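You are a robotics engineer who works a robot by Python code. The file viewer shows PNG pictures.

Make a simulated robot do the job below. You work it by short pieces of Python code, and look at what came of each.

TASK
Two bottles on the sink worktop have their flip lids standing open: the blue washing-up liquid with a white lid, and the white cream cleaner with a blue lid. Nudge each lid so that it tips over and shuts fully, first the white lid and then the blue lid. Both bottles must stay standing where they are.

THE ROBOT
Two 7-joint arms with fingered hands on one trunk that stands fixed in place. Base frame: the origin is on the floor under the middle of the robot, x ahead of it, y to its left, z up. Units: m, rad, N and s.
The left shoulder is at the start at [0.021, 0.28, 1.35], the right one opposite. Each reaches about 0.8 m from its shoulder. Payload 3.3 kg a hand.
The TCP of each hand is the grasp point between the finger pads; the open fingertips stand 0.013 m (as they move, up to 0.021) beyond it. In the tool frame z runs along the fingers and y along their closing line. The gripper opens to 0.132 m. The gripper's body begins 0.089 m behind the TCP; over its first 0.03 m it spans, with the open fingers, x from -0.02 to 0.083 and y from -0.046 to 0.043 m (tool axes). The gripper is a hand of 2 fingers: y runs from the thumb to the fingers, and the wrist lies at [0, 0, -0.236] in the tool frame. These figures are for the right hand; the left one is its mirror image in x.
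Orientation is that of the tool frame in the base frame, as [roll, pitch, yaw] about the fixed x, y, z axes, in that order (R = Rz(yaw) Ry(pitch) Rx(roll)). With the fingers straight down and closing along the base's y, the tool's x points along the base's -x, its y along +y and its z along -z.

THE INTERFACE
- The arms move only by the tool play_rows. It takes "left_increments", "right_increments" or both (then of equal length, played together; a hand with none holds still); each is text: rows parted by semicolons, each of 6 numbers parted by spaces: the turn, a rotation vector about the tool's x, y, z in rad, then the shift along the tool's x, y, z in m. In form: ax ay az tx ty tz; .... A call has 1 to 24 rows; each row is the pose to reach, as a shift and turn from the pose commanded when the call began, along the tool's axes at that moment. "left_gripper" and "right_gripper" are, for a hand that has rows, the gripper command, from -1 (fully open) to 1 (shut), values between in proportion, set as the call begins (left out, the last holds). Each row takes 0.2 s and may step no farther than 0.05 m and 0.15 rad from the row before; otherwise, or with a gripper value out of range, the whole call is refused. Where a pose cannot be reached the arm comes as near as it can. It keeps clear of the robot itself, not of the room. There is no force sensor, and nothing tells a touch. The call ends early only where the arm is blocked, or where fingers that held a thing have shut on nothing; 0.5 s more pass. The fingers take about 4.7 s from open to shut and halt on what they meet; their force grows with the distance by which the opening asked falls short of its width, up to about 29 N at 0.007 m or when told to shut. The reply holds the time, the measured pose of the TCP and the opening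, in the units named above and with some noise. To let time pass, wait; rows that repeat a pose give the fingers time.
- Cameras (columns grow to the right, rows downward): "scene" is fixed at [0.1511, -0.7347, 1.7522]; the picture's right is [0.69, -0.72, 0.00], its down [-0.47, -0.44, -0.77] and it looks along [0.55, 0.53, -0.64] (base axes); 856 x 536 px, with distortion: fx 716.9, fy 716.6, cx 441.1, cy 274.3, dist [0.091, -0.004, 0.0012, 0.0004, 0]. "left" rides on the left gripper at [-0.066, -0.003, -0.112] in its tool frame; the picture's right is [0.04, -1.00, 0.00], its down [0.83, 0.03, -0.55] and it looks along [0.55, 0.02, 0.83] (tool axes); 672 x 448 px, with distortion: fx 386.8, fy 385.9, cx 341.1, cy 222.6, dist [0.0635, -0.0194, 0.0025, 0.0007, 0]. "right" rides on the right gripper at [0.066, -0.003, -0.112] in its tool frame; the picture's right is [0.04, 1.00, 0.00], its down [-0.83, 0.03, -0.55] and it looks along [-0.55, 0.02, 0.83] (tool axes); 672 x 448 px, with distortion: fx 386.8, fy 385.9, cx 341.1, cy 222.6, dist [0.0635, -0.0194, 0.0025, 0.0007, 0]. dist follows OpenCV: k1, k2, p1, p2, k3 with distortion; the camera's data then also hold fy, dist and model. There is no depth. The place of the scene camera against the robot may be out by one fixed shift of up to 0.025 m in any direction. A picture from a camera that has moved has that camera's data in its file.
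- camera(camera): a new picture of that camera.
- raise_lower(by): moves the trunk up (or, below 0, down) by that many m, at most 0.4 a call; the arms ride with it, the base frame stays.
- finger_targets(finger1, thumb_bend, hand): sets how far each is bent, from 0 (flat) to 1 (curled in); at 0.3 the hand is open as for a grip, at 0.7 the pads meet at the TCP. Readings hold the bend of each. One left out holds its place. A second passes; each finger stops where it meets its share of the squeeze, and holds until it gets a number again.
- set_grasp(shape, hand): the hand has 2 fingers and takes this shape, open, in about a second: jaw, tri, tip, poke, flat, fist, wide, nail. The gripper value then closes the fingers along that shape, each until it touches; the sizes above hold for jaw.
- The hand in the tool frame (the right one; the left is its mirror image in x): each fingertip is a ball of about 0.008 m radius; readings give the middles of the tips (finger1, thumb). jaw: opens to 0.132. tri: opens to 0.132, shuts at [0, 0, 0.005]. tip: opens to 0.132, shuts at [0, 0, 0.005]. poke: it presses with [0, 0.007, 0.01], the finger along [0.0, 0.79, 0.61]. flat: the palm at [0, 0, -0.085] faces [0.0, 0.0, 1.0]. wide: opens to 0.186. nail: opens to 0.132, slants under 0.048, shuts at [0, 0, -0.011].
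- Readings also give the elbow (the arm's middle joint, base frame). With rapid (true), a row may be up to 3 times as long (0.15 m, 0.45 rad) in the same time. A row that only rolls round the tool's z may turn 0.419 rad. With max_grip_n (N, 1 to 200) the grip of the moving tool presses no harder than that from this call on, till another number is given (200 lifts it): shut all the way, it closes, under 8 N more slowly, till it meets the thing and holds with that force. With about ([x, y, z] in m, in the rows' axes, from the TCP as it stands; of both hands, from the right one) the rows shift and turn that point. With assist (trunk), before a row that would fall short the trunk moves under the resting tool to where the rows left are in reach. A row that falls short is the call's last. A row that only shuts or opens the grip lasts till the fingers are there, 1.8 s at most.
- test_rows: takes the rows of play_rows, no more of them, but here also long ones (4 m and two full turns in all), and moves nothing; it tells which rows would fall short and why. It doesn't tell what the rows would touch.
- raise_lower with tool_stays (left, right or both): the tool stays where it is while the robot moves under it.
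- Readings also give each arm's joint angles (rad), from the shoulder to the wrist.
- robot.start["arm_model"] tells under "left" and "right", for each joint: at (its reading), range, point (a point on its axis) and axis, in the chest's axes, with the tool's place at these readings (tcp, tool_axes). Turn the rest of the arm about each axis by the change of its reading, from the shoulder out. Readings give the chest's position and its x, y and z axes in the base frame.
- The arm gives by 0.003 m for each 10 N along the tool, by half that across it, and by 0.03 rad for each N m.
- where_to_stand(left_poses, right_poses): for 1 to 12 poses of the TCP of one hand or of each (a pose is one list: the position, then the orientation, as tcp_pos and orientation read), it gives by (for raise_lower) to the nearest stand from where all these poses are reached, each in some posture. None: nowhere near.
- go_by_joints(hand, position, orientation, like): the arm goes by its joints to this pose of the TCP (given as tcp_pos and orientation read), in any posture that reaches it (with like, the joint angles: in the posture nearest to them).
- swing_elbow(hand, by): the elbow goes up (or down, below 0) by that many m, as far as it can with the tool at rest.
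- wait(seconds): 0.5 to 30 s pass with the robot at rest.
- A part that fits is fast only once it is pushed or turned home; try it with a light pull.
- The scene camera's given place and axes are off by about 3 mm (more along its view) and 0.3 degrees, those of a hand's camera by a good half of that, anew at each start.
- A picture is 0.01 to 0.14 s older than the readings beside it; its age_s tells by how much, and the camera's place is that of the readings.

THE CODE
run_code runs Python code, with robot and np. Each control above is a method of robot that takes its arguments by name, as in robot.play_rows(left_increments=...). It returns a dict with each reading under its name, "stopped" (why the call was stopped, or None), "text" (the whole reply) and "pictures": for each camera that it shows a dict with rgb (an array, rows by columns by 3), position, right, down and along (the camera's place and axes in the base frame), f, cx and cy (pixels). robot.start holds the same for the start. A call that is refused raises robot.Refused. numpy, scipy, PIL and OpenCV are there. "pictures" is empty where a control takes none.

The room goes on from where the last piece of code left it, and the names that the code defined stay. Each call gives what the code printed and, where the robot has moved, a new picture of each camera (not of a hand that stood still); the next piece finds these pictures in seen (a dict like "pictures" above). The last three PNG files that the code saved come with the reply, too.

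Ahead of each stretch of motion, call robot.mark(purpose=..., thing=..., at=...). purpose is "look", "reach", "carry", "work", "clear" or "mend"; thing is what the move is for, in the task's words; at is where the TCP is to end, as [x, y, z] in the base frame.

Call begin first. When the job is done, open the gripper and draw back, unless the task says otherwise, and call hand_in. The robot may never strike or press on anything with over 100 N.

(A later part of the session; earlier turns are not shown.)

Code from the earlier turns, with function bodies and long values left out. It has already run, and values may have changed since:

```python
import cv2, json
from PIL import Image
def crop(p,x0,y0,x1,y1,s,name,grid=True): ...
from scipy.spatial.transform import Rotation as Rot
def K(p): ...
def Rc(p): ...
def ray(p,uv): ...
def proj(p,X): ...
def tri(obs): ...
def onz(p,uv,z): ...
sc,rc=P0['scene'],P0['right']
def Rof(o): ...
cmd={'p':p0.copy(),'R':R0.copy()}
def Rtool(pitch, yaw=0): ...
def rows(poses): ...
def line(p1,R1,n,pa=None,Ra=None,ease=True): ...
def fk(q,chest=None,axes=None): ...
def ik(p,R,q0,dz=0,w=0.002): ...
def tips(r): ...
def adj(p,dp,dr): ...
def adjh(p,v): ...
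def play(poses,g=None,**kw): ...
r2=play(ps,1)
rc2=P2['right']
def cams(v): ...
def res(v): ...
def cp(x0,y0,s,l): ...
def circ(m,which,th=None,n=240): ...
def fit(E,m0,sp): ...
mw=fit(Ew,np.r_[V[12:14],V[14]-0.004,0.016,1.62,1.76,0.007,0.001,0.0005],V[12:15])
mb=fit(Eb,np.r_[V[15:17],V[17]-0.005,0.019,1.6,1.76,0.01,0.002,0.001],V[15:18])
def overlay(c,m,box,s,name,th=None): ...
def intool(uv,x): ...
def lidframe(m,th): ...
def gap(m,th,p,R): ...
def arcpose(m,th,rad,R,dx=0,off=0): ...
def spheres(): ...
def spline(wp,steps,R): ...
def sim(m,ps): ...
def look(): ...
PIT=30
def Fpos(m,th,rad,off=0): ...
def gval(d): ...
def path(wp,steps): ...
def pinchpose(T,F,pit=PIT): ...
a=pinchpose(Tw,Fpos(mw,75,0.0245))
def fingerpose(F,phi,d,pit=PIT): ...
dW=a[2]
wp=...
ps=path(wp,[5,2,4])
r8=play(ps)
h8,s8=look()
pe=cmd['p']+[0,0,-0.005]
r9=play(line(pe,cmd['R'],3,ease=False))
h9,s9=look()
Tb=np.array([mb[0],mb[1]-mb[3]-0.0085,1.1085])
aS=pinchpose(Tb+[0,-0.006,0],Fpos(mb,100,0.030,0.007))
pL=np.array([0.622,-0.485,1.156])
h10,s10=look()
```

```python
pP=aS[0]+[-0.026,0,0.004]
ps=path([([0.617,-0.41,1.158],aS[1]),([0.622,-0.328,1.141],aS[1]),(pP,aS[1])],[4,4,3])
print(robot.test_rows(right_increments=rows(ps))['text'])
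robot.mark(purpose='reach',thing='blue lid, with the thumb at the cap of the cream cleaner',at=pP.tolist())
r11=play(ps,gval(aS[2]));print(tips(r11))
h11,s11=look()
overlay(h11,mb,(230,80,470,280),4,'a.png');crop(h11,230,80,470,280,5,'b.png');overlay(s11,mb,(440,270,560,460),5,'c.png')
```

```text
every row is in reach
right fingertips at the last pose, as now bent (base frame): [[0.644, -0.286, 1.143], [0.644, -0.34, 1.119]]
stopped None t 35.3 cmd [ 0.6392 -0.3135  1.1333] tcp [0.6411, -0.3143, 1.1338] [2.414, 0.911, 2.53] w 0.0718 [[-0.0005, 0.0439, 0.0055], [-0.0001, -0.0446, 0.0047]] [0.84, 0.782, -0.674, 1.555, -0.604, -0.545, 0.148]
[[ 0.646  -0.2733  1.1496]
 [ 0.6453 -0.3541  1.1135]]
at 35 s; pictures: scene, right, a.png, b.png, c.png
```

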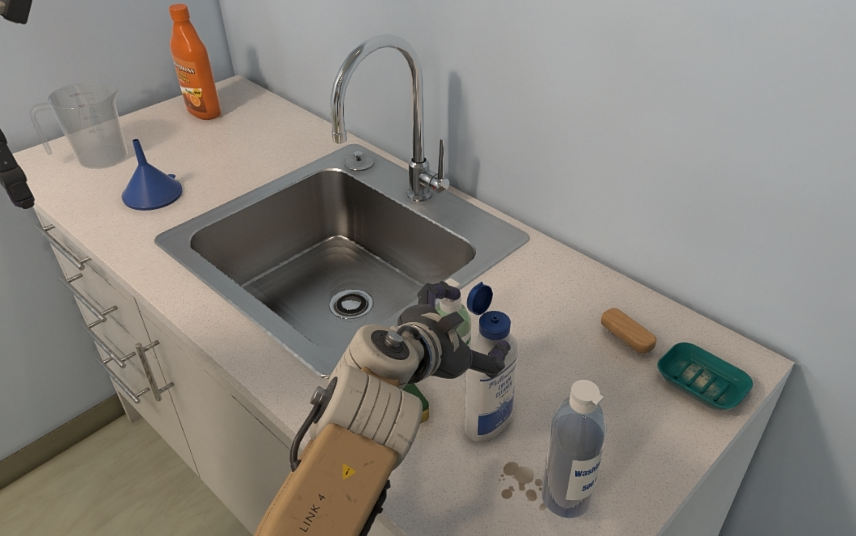

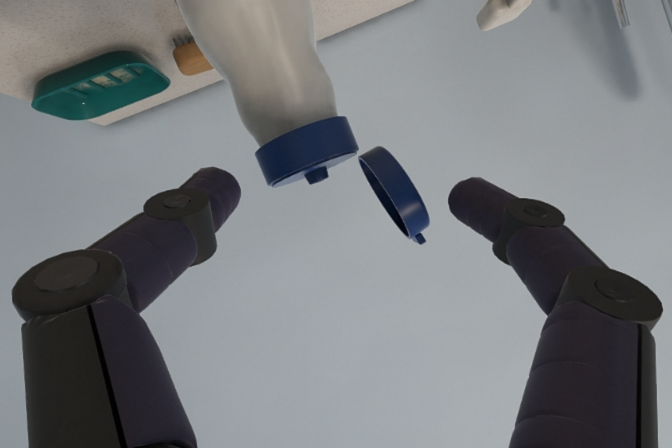

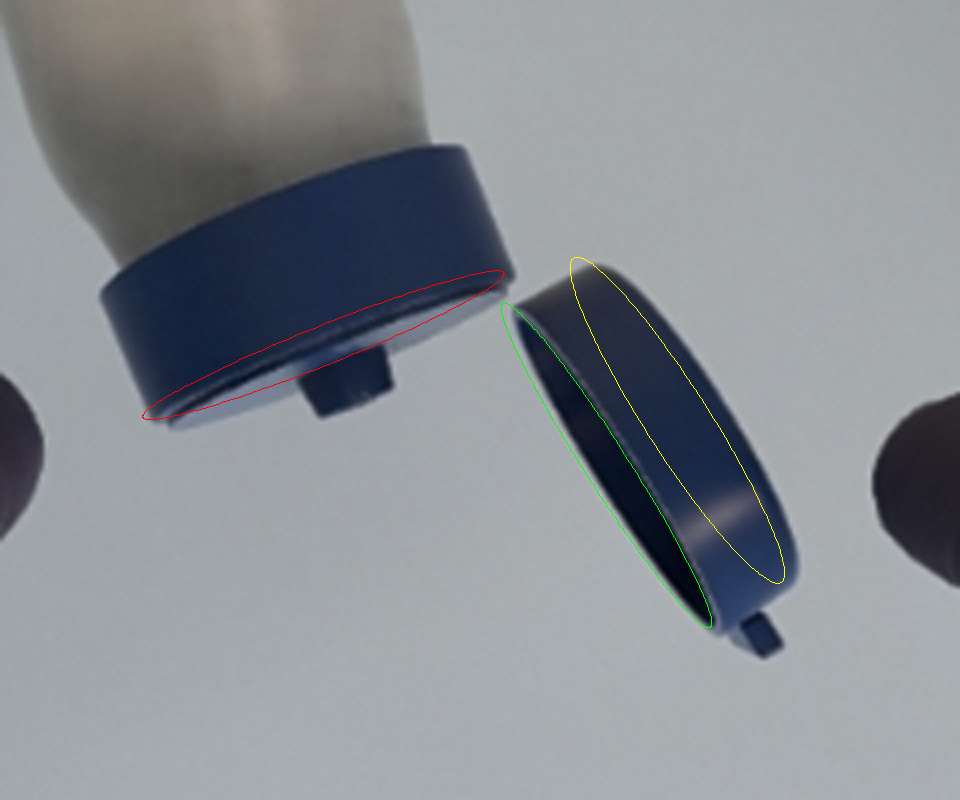

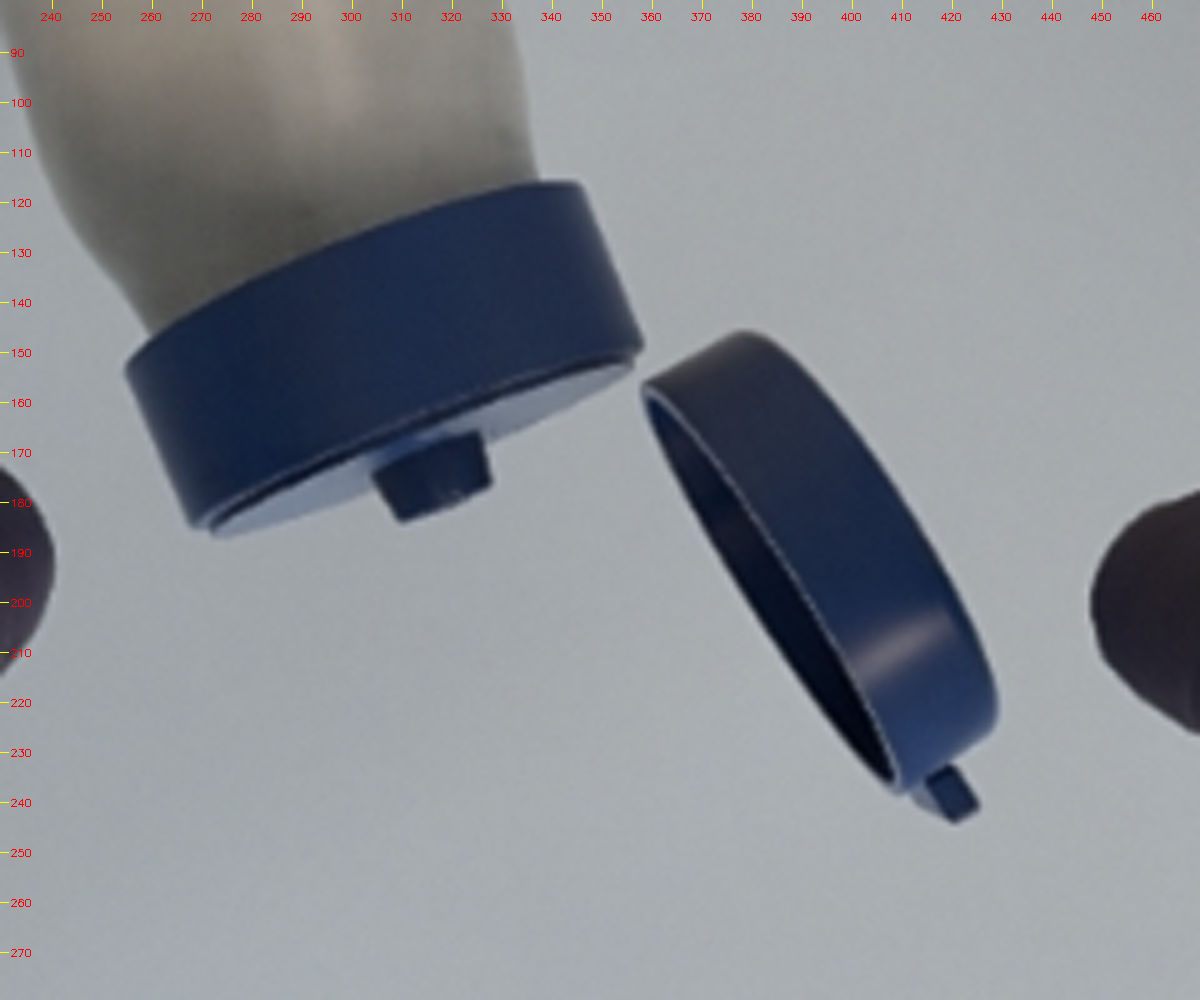

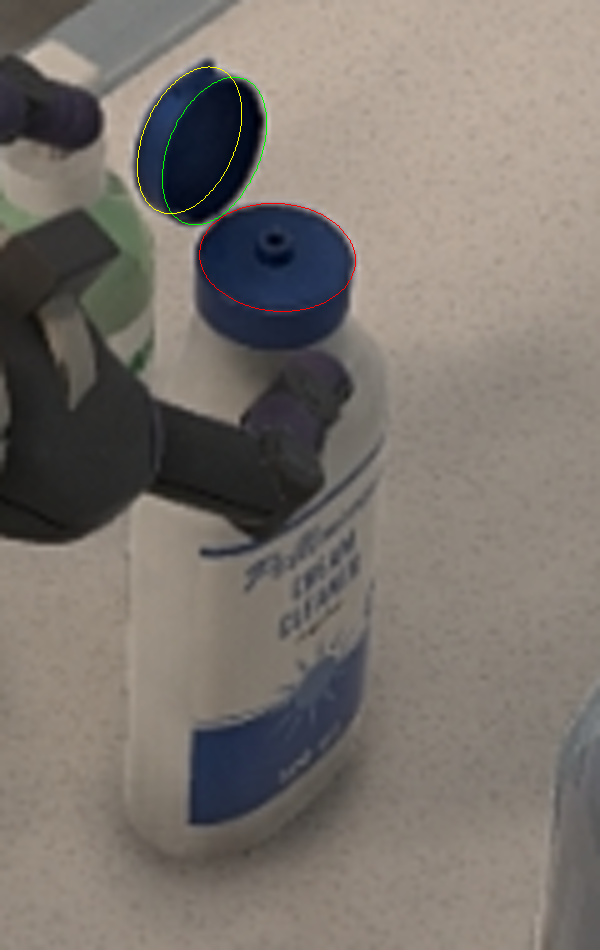

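```python
def Fb(th,off=0): return Fpos(mb,th,0.024+0.007*th/100,off)+[0,0.001,-0.003*(1-th/100)]
Tb=np.array([mb[0],mb[1]-mb[3]-0.008,1.1085])
a=pinchpose(Tb+[0,-0.004,0],Fb(100,0.004))
robot.mark(purpose='reach',thing='blue lid, with the thumb at the cap of the cream cleaner',at=a[0].tolist())
ths=np.arange(100,-1,-1);tab=[pinchpose(Tb,Fb(t)) for t in ths];ds=np.array([t[2] for t in tab])
idx=[int(np.argmin(abs(ds-(a[2]-0.0055*k)))) for k in range(1,7)];print(a[2],ths[idx],ds[idx],[round(tab[i][3],1) for i in idx])
r=play(line(a[0],a[1],4),gval(a[2]));print(tips(r))
ps=[(tab[i][0],tab[i][1]) for i in idx]
robot.mark(purpose='work',thing='blue lid of the white cream cleaner',at=ps[-1][0].tolist())
dB=ds[idx[-1]]+0.002
r12=play(ps,gval(dB),max_grip_n=8);print(tips(r12),Tb,Fb(ths[idx[-1]]),dB)
h12,s12=look()
overlay(h12,mb,(200,80,480,290),4,'a.png',np.radians(ths[idx[-1]]));overlay(s12,mb,(440,270,560,460),5,'b.png',np.radians(ths[idx[-1]]))
```

```text
0.0853514380086779 [100  87  73  60  49  38] [0.0786 0.0743 0.0689 0.0632 0.058  0.0525] [np.float64(29.0), np.float64(33.5), np.float64(37.9), np.float64(41.5), np.float64(44.2), np.float64(46.3)]
stopped None t 36.5 cmd [ 0.6652 -0.3133  1.1301] tcp [0.6675, -0.3143, 1.1306] [2.367, 0.895, 2.497] w 0.0683 [[0.0, 0.0422, 0.0047], [-0.0001, -0.0433, 0.0051]] [0.894, 0.716, -0.684, 1.396, -0.581, -0.469, 0.089]
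[[ 0.6713 -0.2753  1.147 ]
 [ 0.6723 -0.3521  1.1095]]
stopped stopped in row 6 (right hand): the held thing left the tool; the commanded pose is now the measured one t 37.9 cmd [ 0.6651 -0.3304  1.13  ] tcp [0.6641, -0.3289, 1.1316] [2.036, 0.659, 2.262] w 0.036 [[-0.0006, 0.0254, 0.0047], [-0.0005, -0.0279, 0.0044]] [0.808, 0.728, -0.55, 1.293, -0.583, -0.197, 0.236]
[[ 0.6684 -0.3096  1.1482]
 [ 0.6682 -0.3474  1.1106]] [ 0.6699 -0.3471  1.1085] [ 0.6699 -0.3108  1.1465] 0.05454258764238312
at 38 s; pictures: scene, right, a.png, b.png
```

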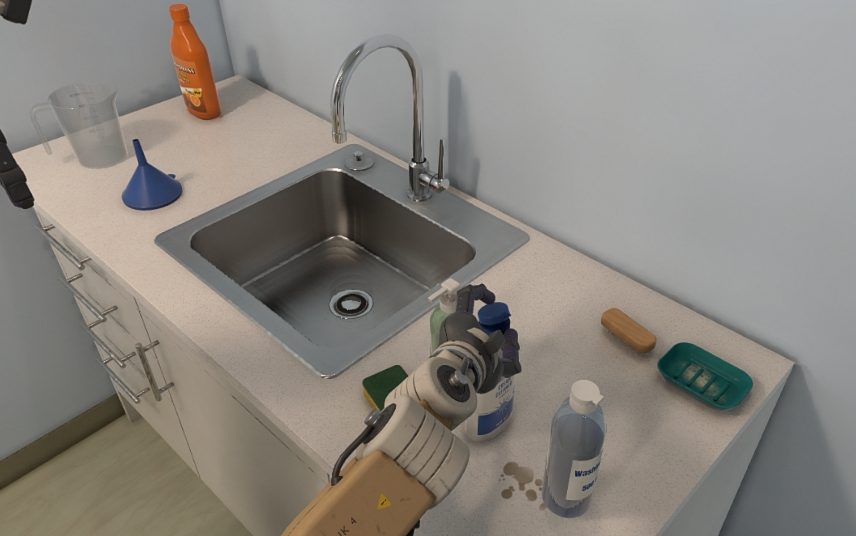

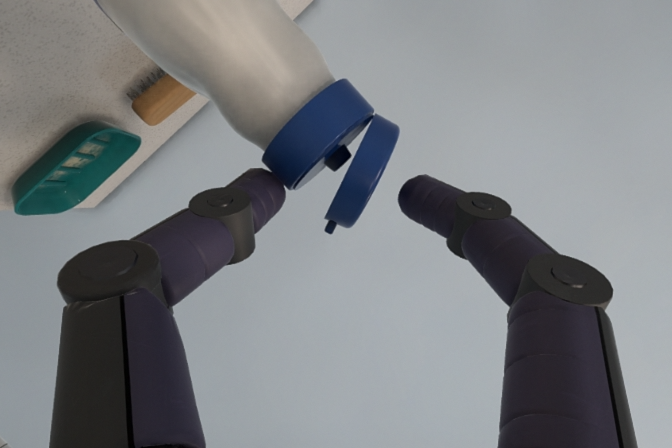

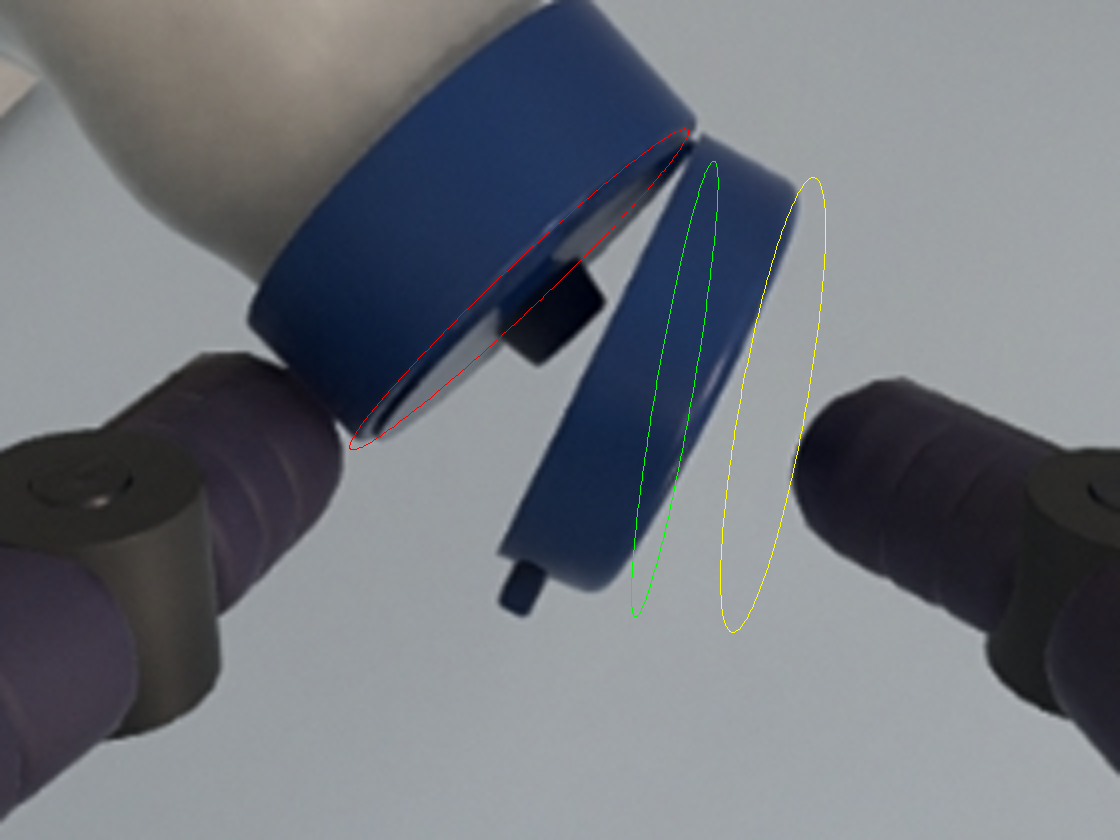

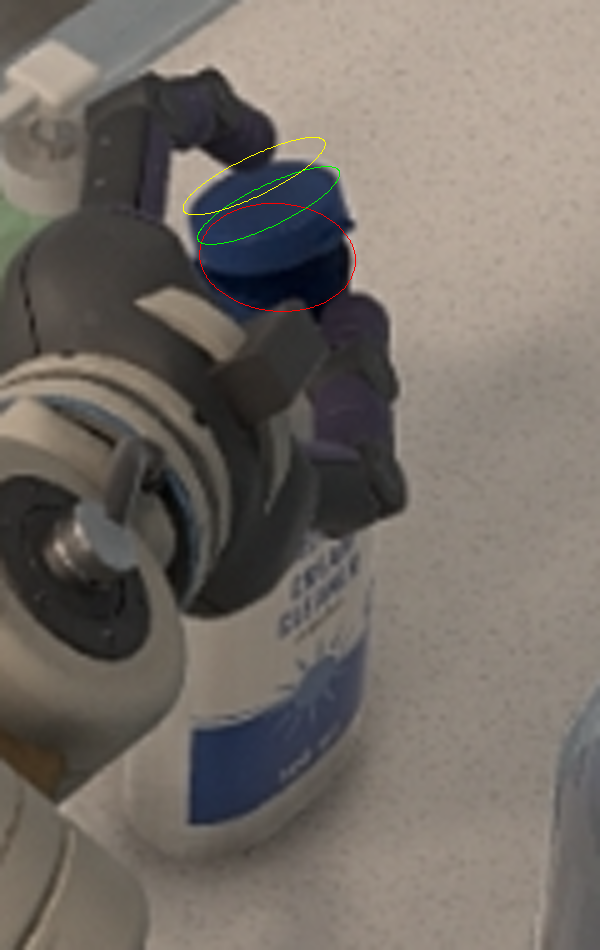

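```python
raw2=rc2;R2=Rof(r2['right_orientation']);Mct=R2.T@Rc(raw2).T;oct_=R2.T@(raw2['position']-np.array(r2['right_tcp_pos']))
c=robot.camera(camera='right')['pictures']['right'];Rn=Rc(c).T@Mct.T;pn=c['position']-Rn@oct_
print(oct_,pn,Rot.from_matrix(Rn).as_euler('xyz'))
cmd['p']=(np.array(r12['right_tcp_pos'])+pn)/2;cmd['R']=Rof(r12['right_orientation'])
wp=[fingerpose([mb[0],-0.3175,1.1465],28,dB),fingerpose([mb[0],-0.3222,1.1375],23,dB),fingerpose([mb[0],-0.3232,1.1260],23,dB)]
ps=path(wp,[5,3,6]);t=robot.test_rows(right_increments=rows(ps))['text'];print(t)
assert np.linalg.norm(pn-r12['right_tcp_pos'])<0.003 and 'every row' in t
robot.mark(purpose='work',thing='blue lid of the white cream cleaner',at=ps[-1][0].tolist())
r13=play(ps,max_grip_n=200);print(tips(r13))
h13,s13=look()
crop(h13,300,40,560,250,4,'a.png');overlay(s13,mb,(440,270,560,460),5,'b.png',0)
```

```text
[ 0.0652 -0.0039 -0.1112] [ 0.6653 -0.3268  1.1308] [2.0379 0.6574 2.2589]
every row is in reach
right fingertips at the last pose, as now bent (base frame): [[0.671, -0.324, 1.125], [0.67, -0.376, 1.104]]
stopped None t 41.3 cmd [ 0.6651 -0.3486  1.1182] tcp [0.6646, -0.3497, 1.1246] [2.414, 0.923, 2.521] w 0.0407 [[-0.001, 0.029, 0.0047], [-0.0005, -0.0279, 0.0044]] [0.881, 0.763, -0.679, 1.351, -0.567, -0.407, 0.033]
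[[ 0.6693 -0.3226  1.1349]
 [ 0.6686 -0.3746  1.1118]]
at 41 s; pictures: scene, right, a.png, b.png
```

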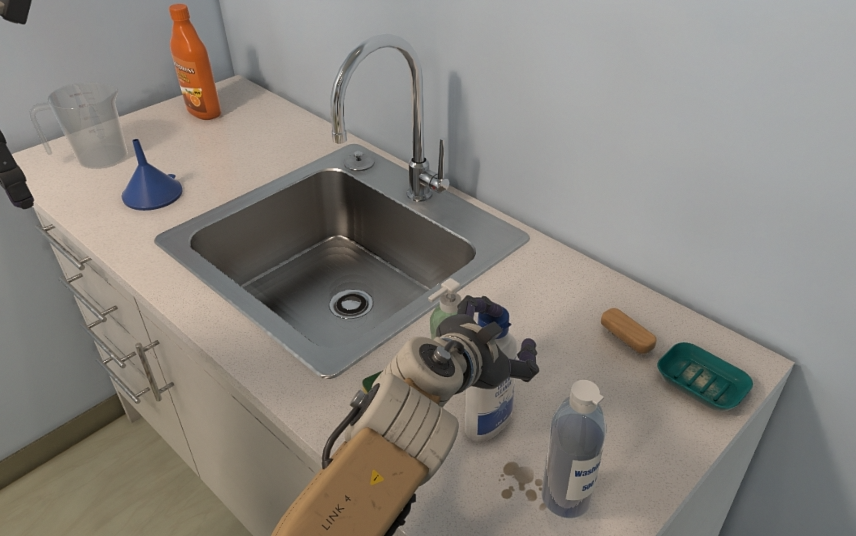

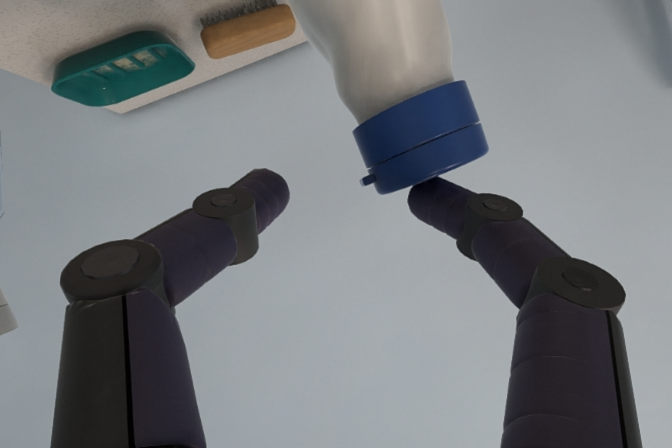

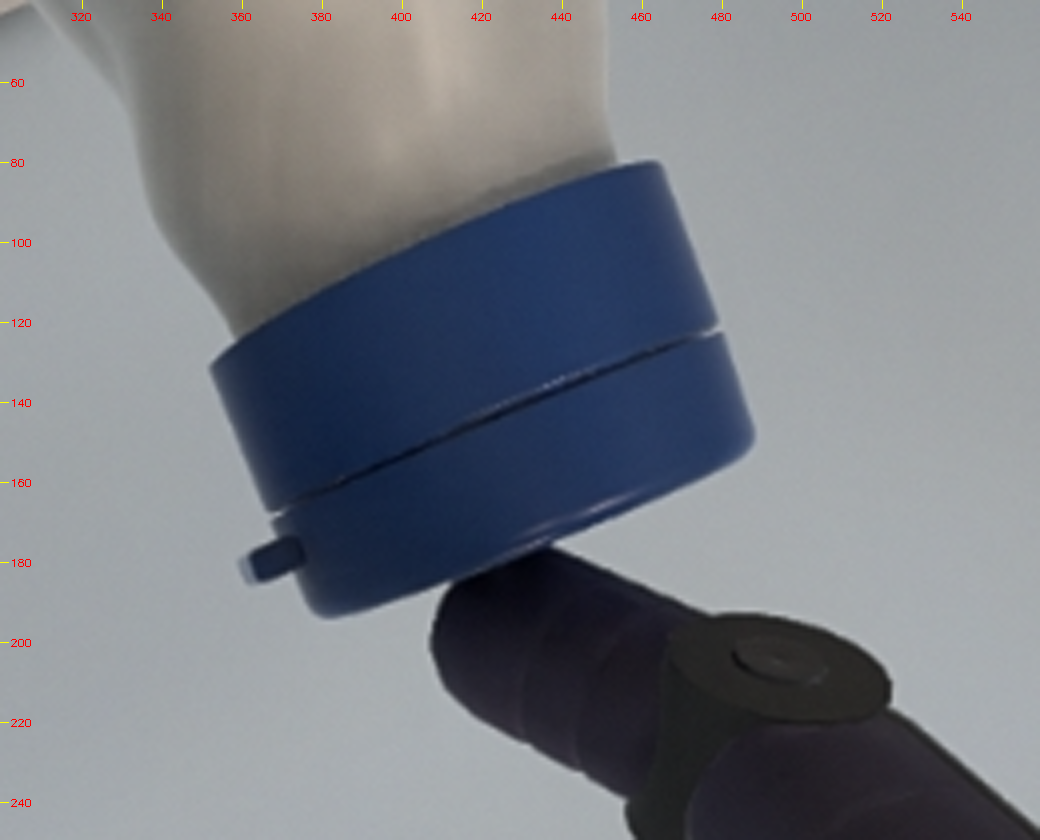

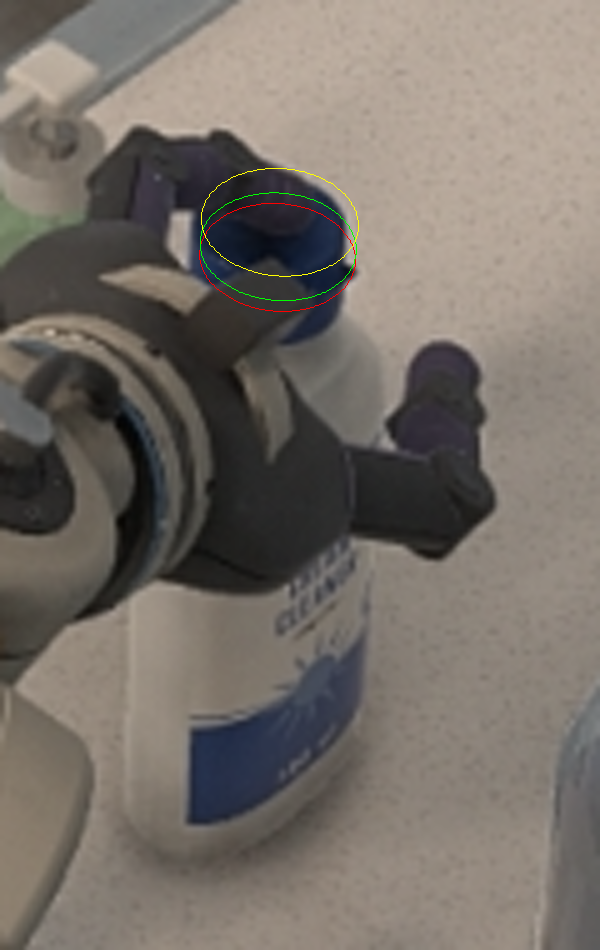

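```python
pE=np.array([0.53,-0.395,1.17]);RE=Rtool(38)
robot.mark(purpose='clear',thing='both bottles',at=pE.tolist())
r=play(line(cmd['p']+[-0.001,0,0.024],cmd['R'],3,ease=False))
r14=play(path([([0.62,-0.362,1.163],Rot.from_euler('x',15,degrees=True).as_matrix()@Rtool(33)),(pE,RE)],[5,11]),-1)
h14,s14=look()
u=proj(h14,mw[:3])[0].astype(int);w=proj(h14,mb[:3])[0].astype(int)
A=h14['rgb'][u[1]-50:u[1]+40,u[0]-50:u[0]+50][::-1,::-1];B=h14['rgb'][w[1]-50:w[1]+40,w[0]-50:w[0]+50][::-1,::-1]
Image.fromarray(cv2.resize(np.hstack([B,A]),None,fx=6,fy=6,interpolation=cv2.INTER_CUBIC)).save('a.png')
Image.fromarray(cv2.resize(np.hstack([sc['rgb'][265:530,415:630],s14['rgb'][265:530,415:630]]),None,fx=3,fy=3,interpolation=cv2.INTER_CUBIC)).save('b.png')
```

```text
stopped None t 42.3 cmd [ 0.6641 -0.3486  1.1422] tcp [0.6633, -0.3492, 1.1402] [2.435, 0.92, 2.544] w 0.0363 [[-0.0007, 0.0262, 0.0055], [-0.0005, -0.0279, 0.0044]] [0.918, 0.778, -0.663, 1.384, -0.642, -0.44, 0.075]
stopped None t 46.1 cmd [ 0.53  -0.395  1.17 ] tcp [0.5293, -0.3961, 1.1698] [-3.141, 0.904, 3.138] w 0.132 [[0.0004, 0.074, 0.0051], [0.0003, -0.0745, 0.0045]] [0.977, 1.091, -0.635, 1.983, -1.255, -0.661, 0.478]
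at 46 s; pictures: scene, right, a.png, b.png
```

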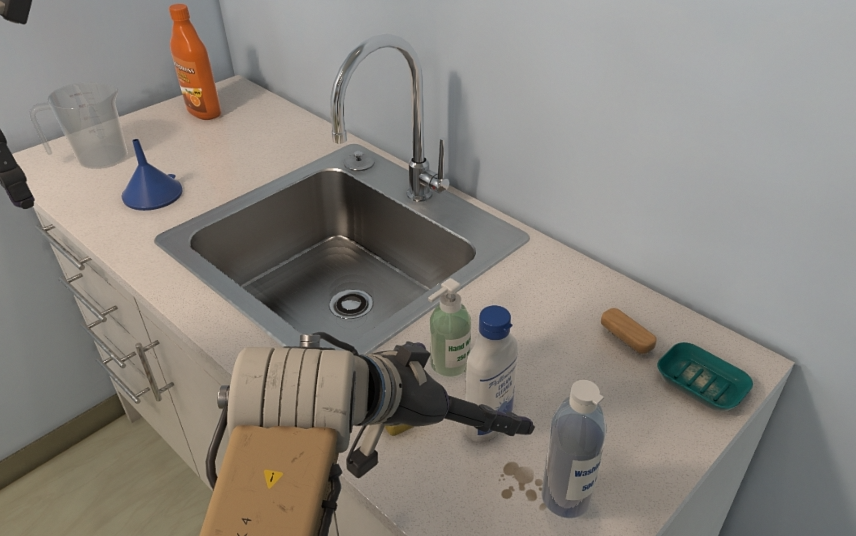

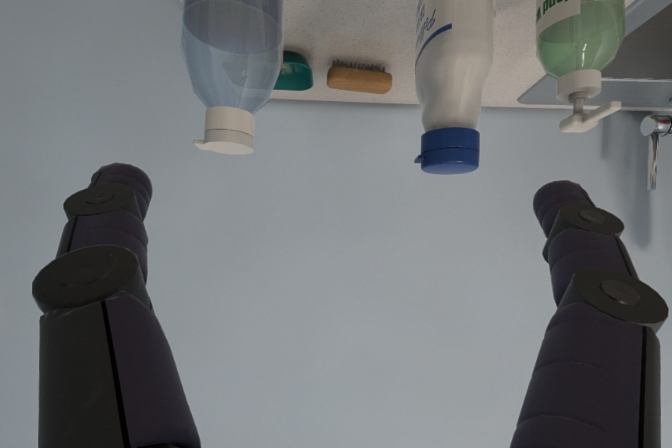

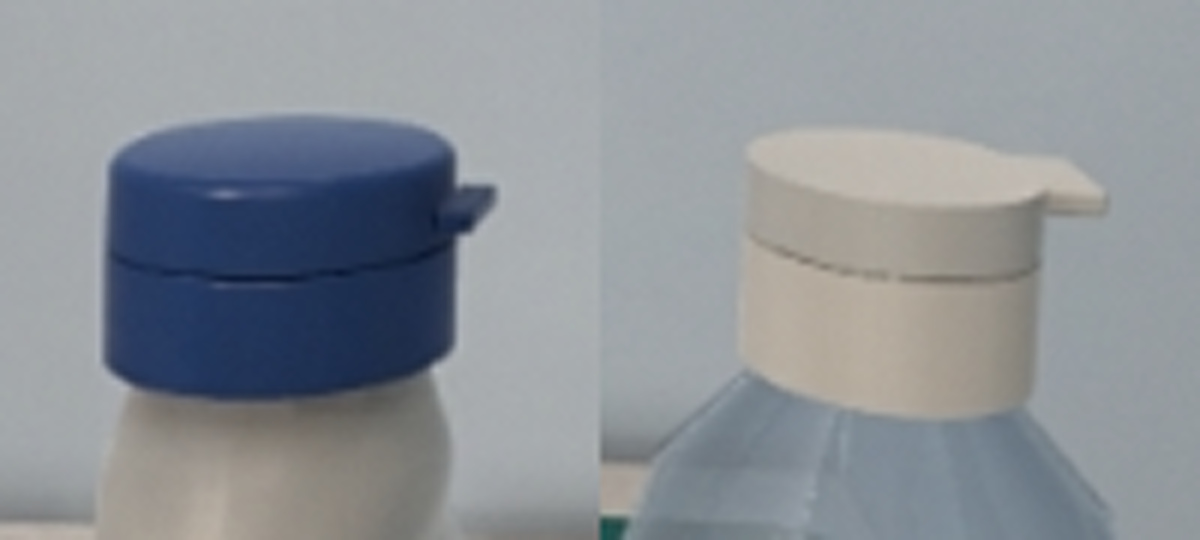

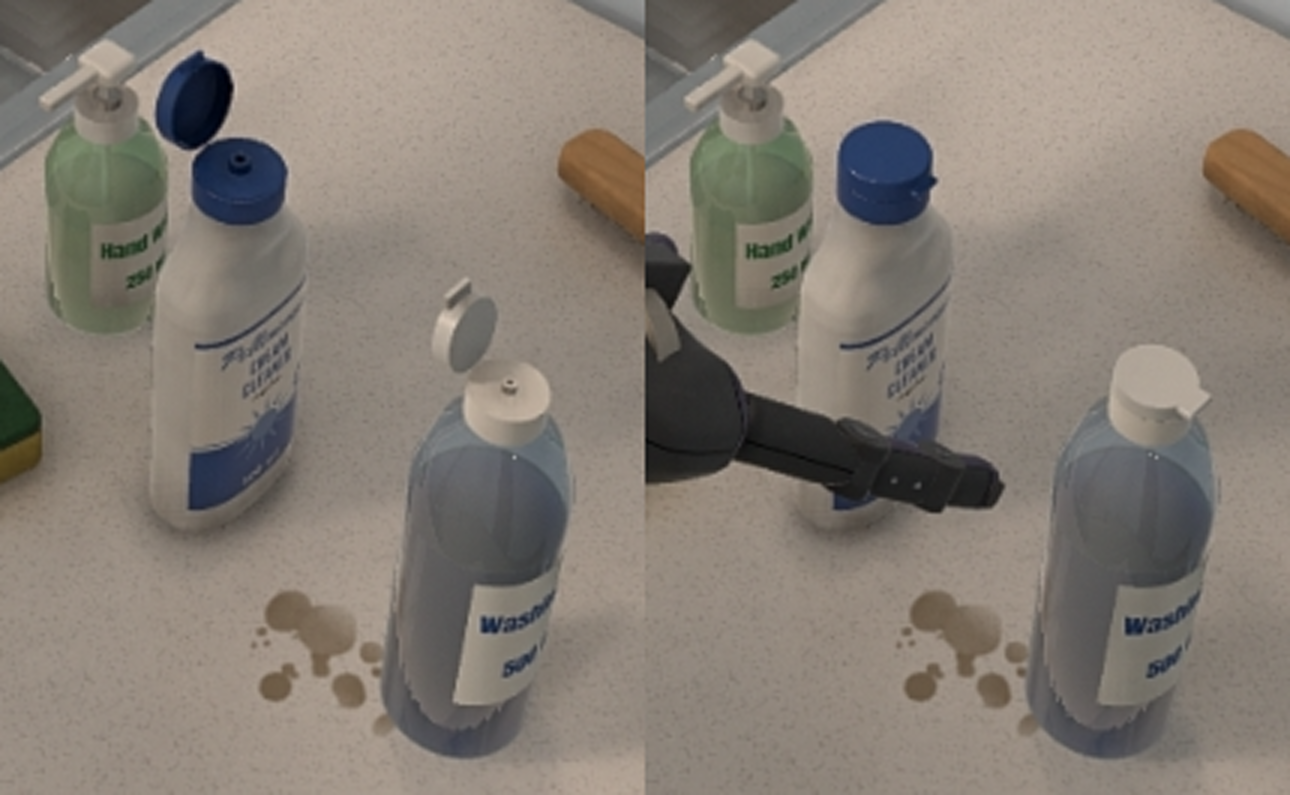

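Request:
hand_in()

```text
Handed in.
```

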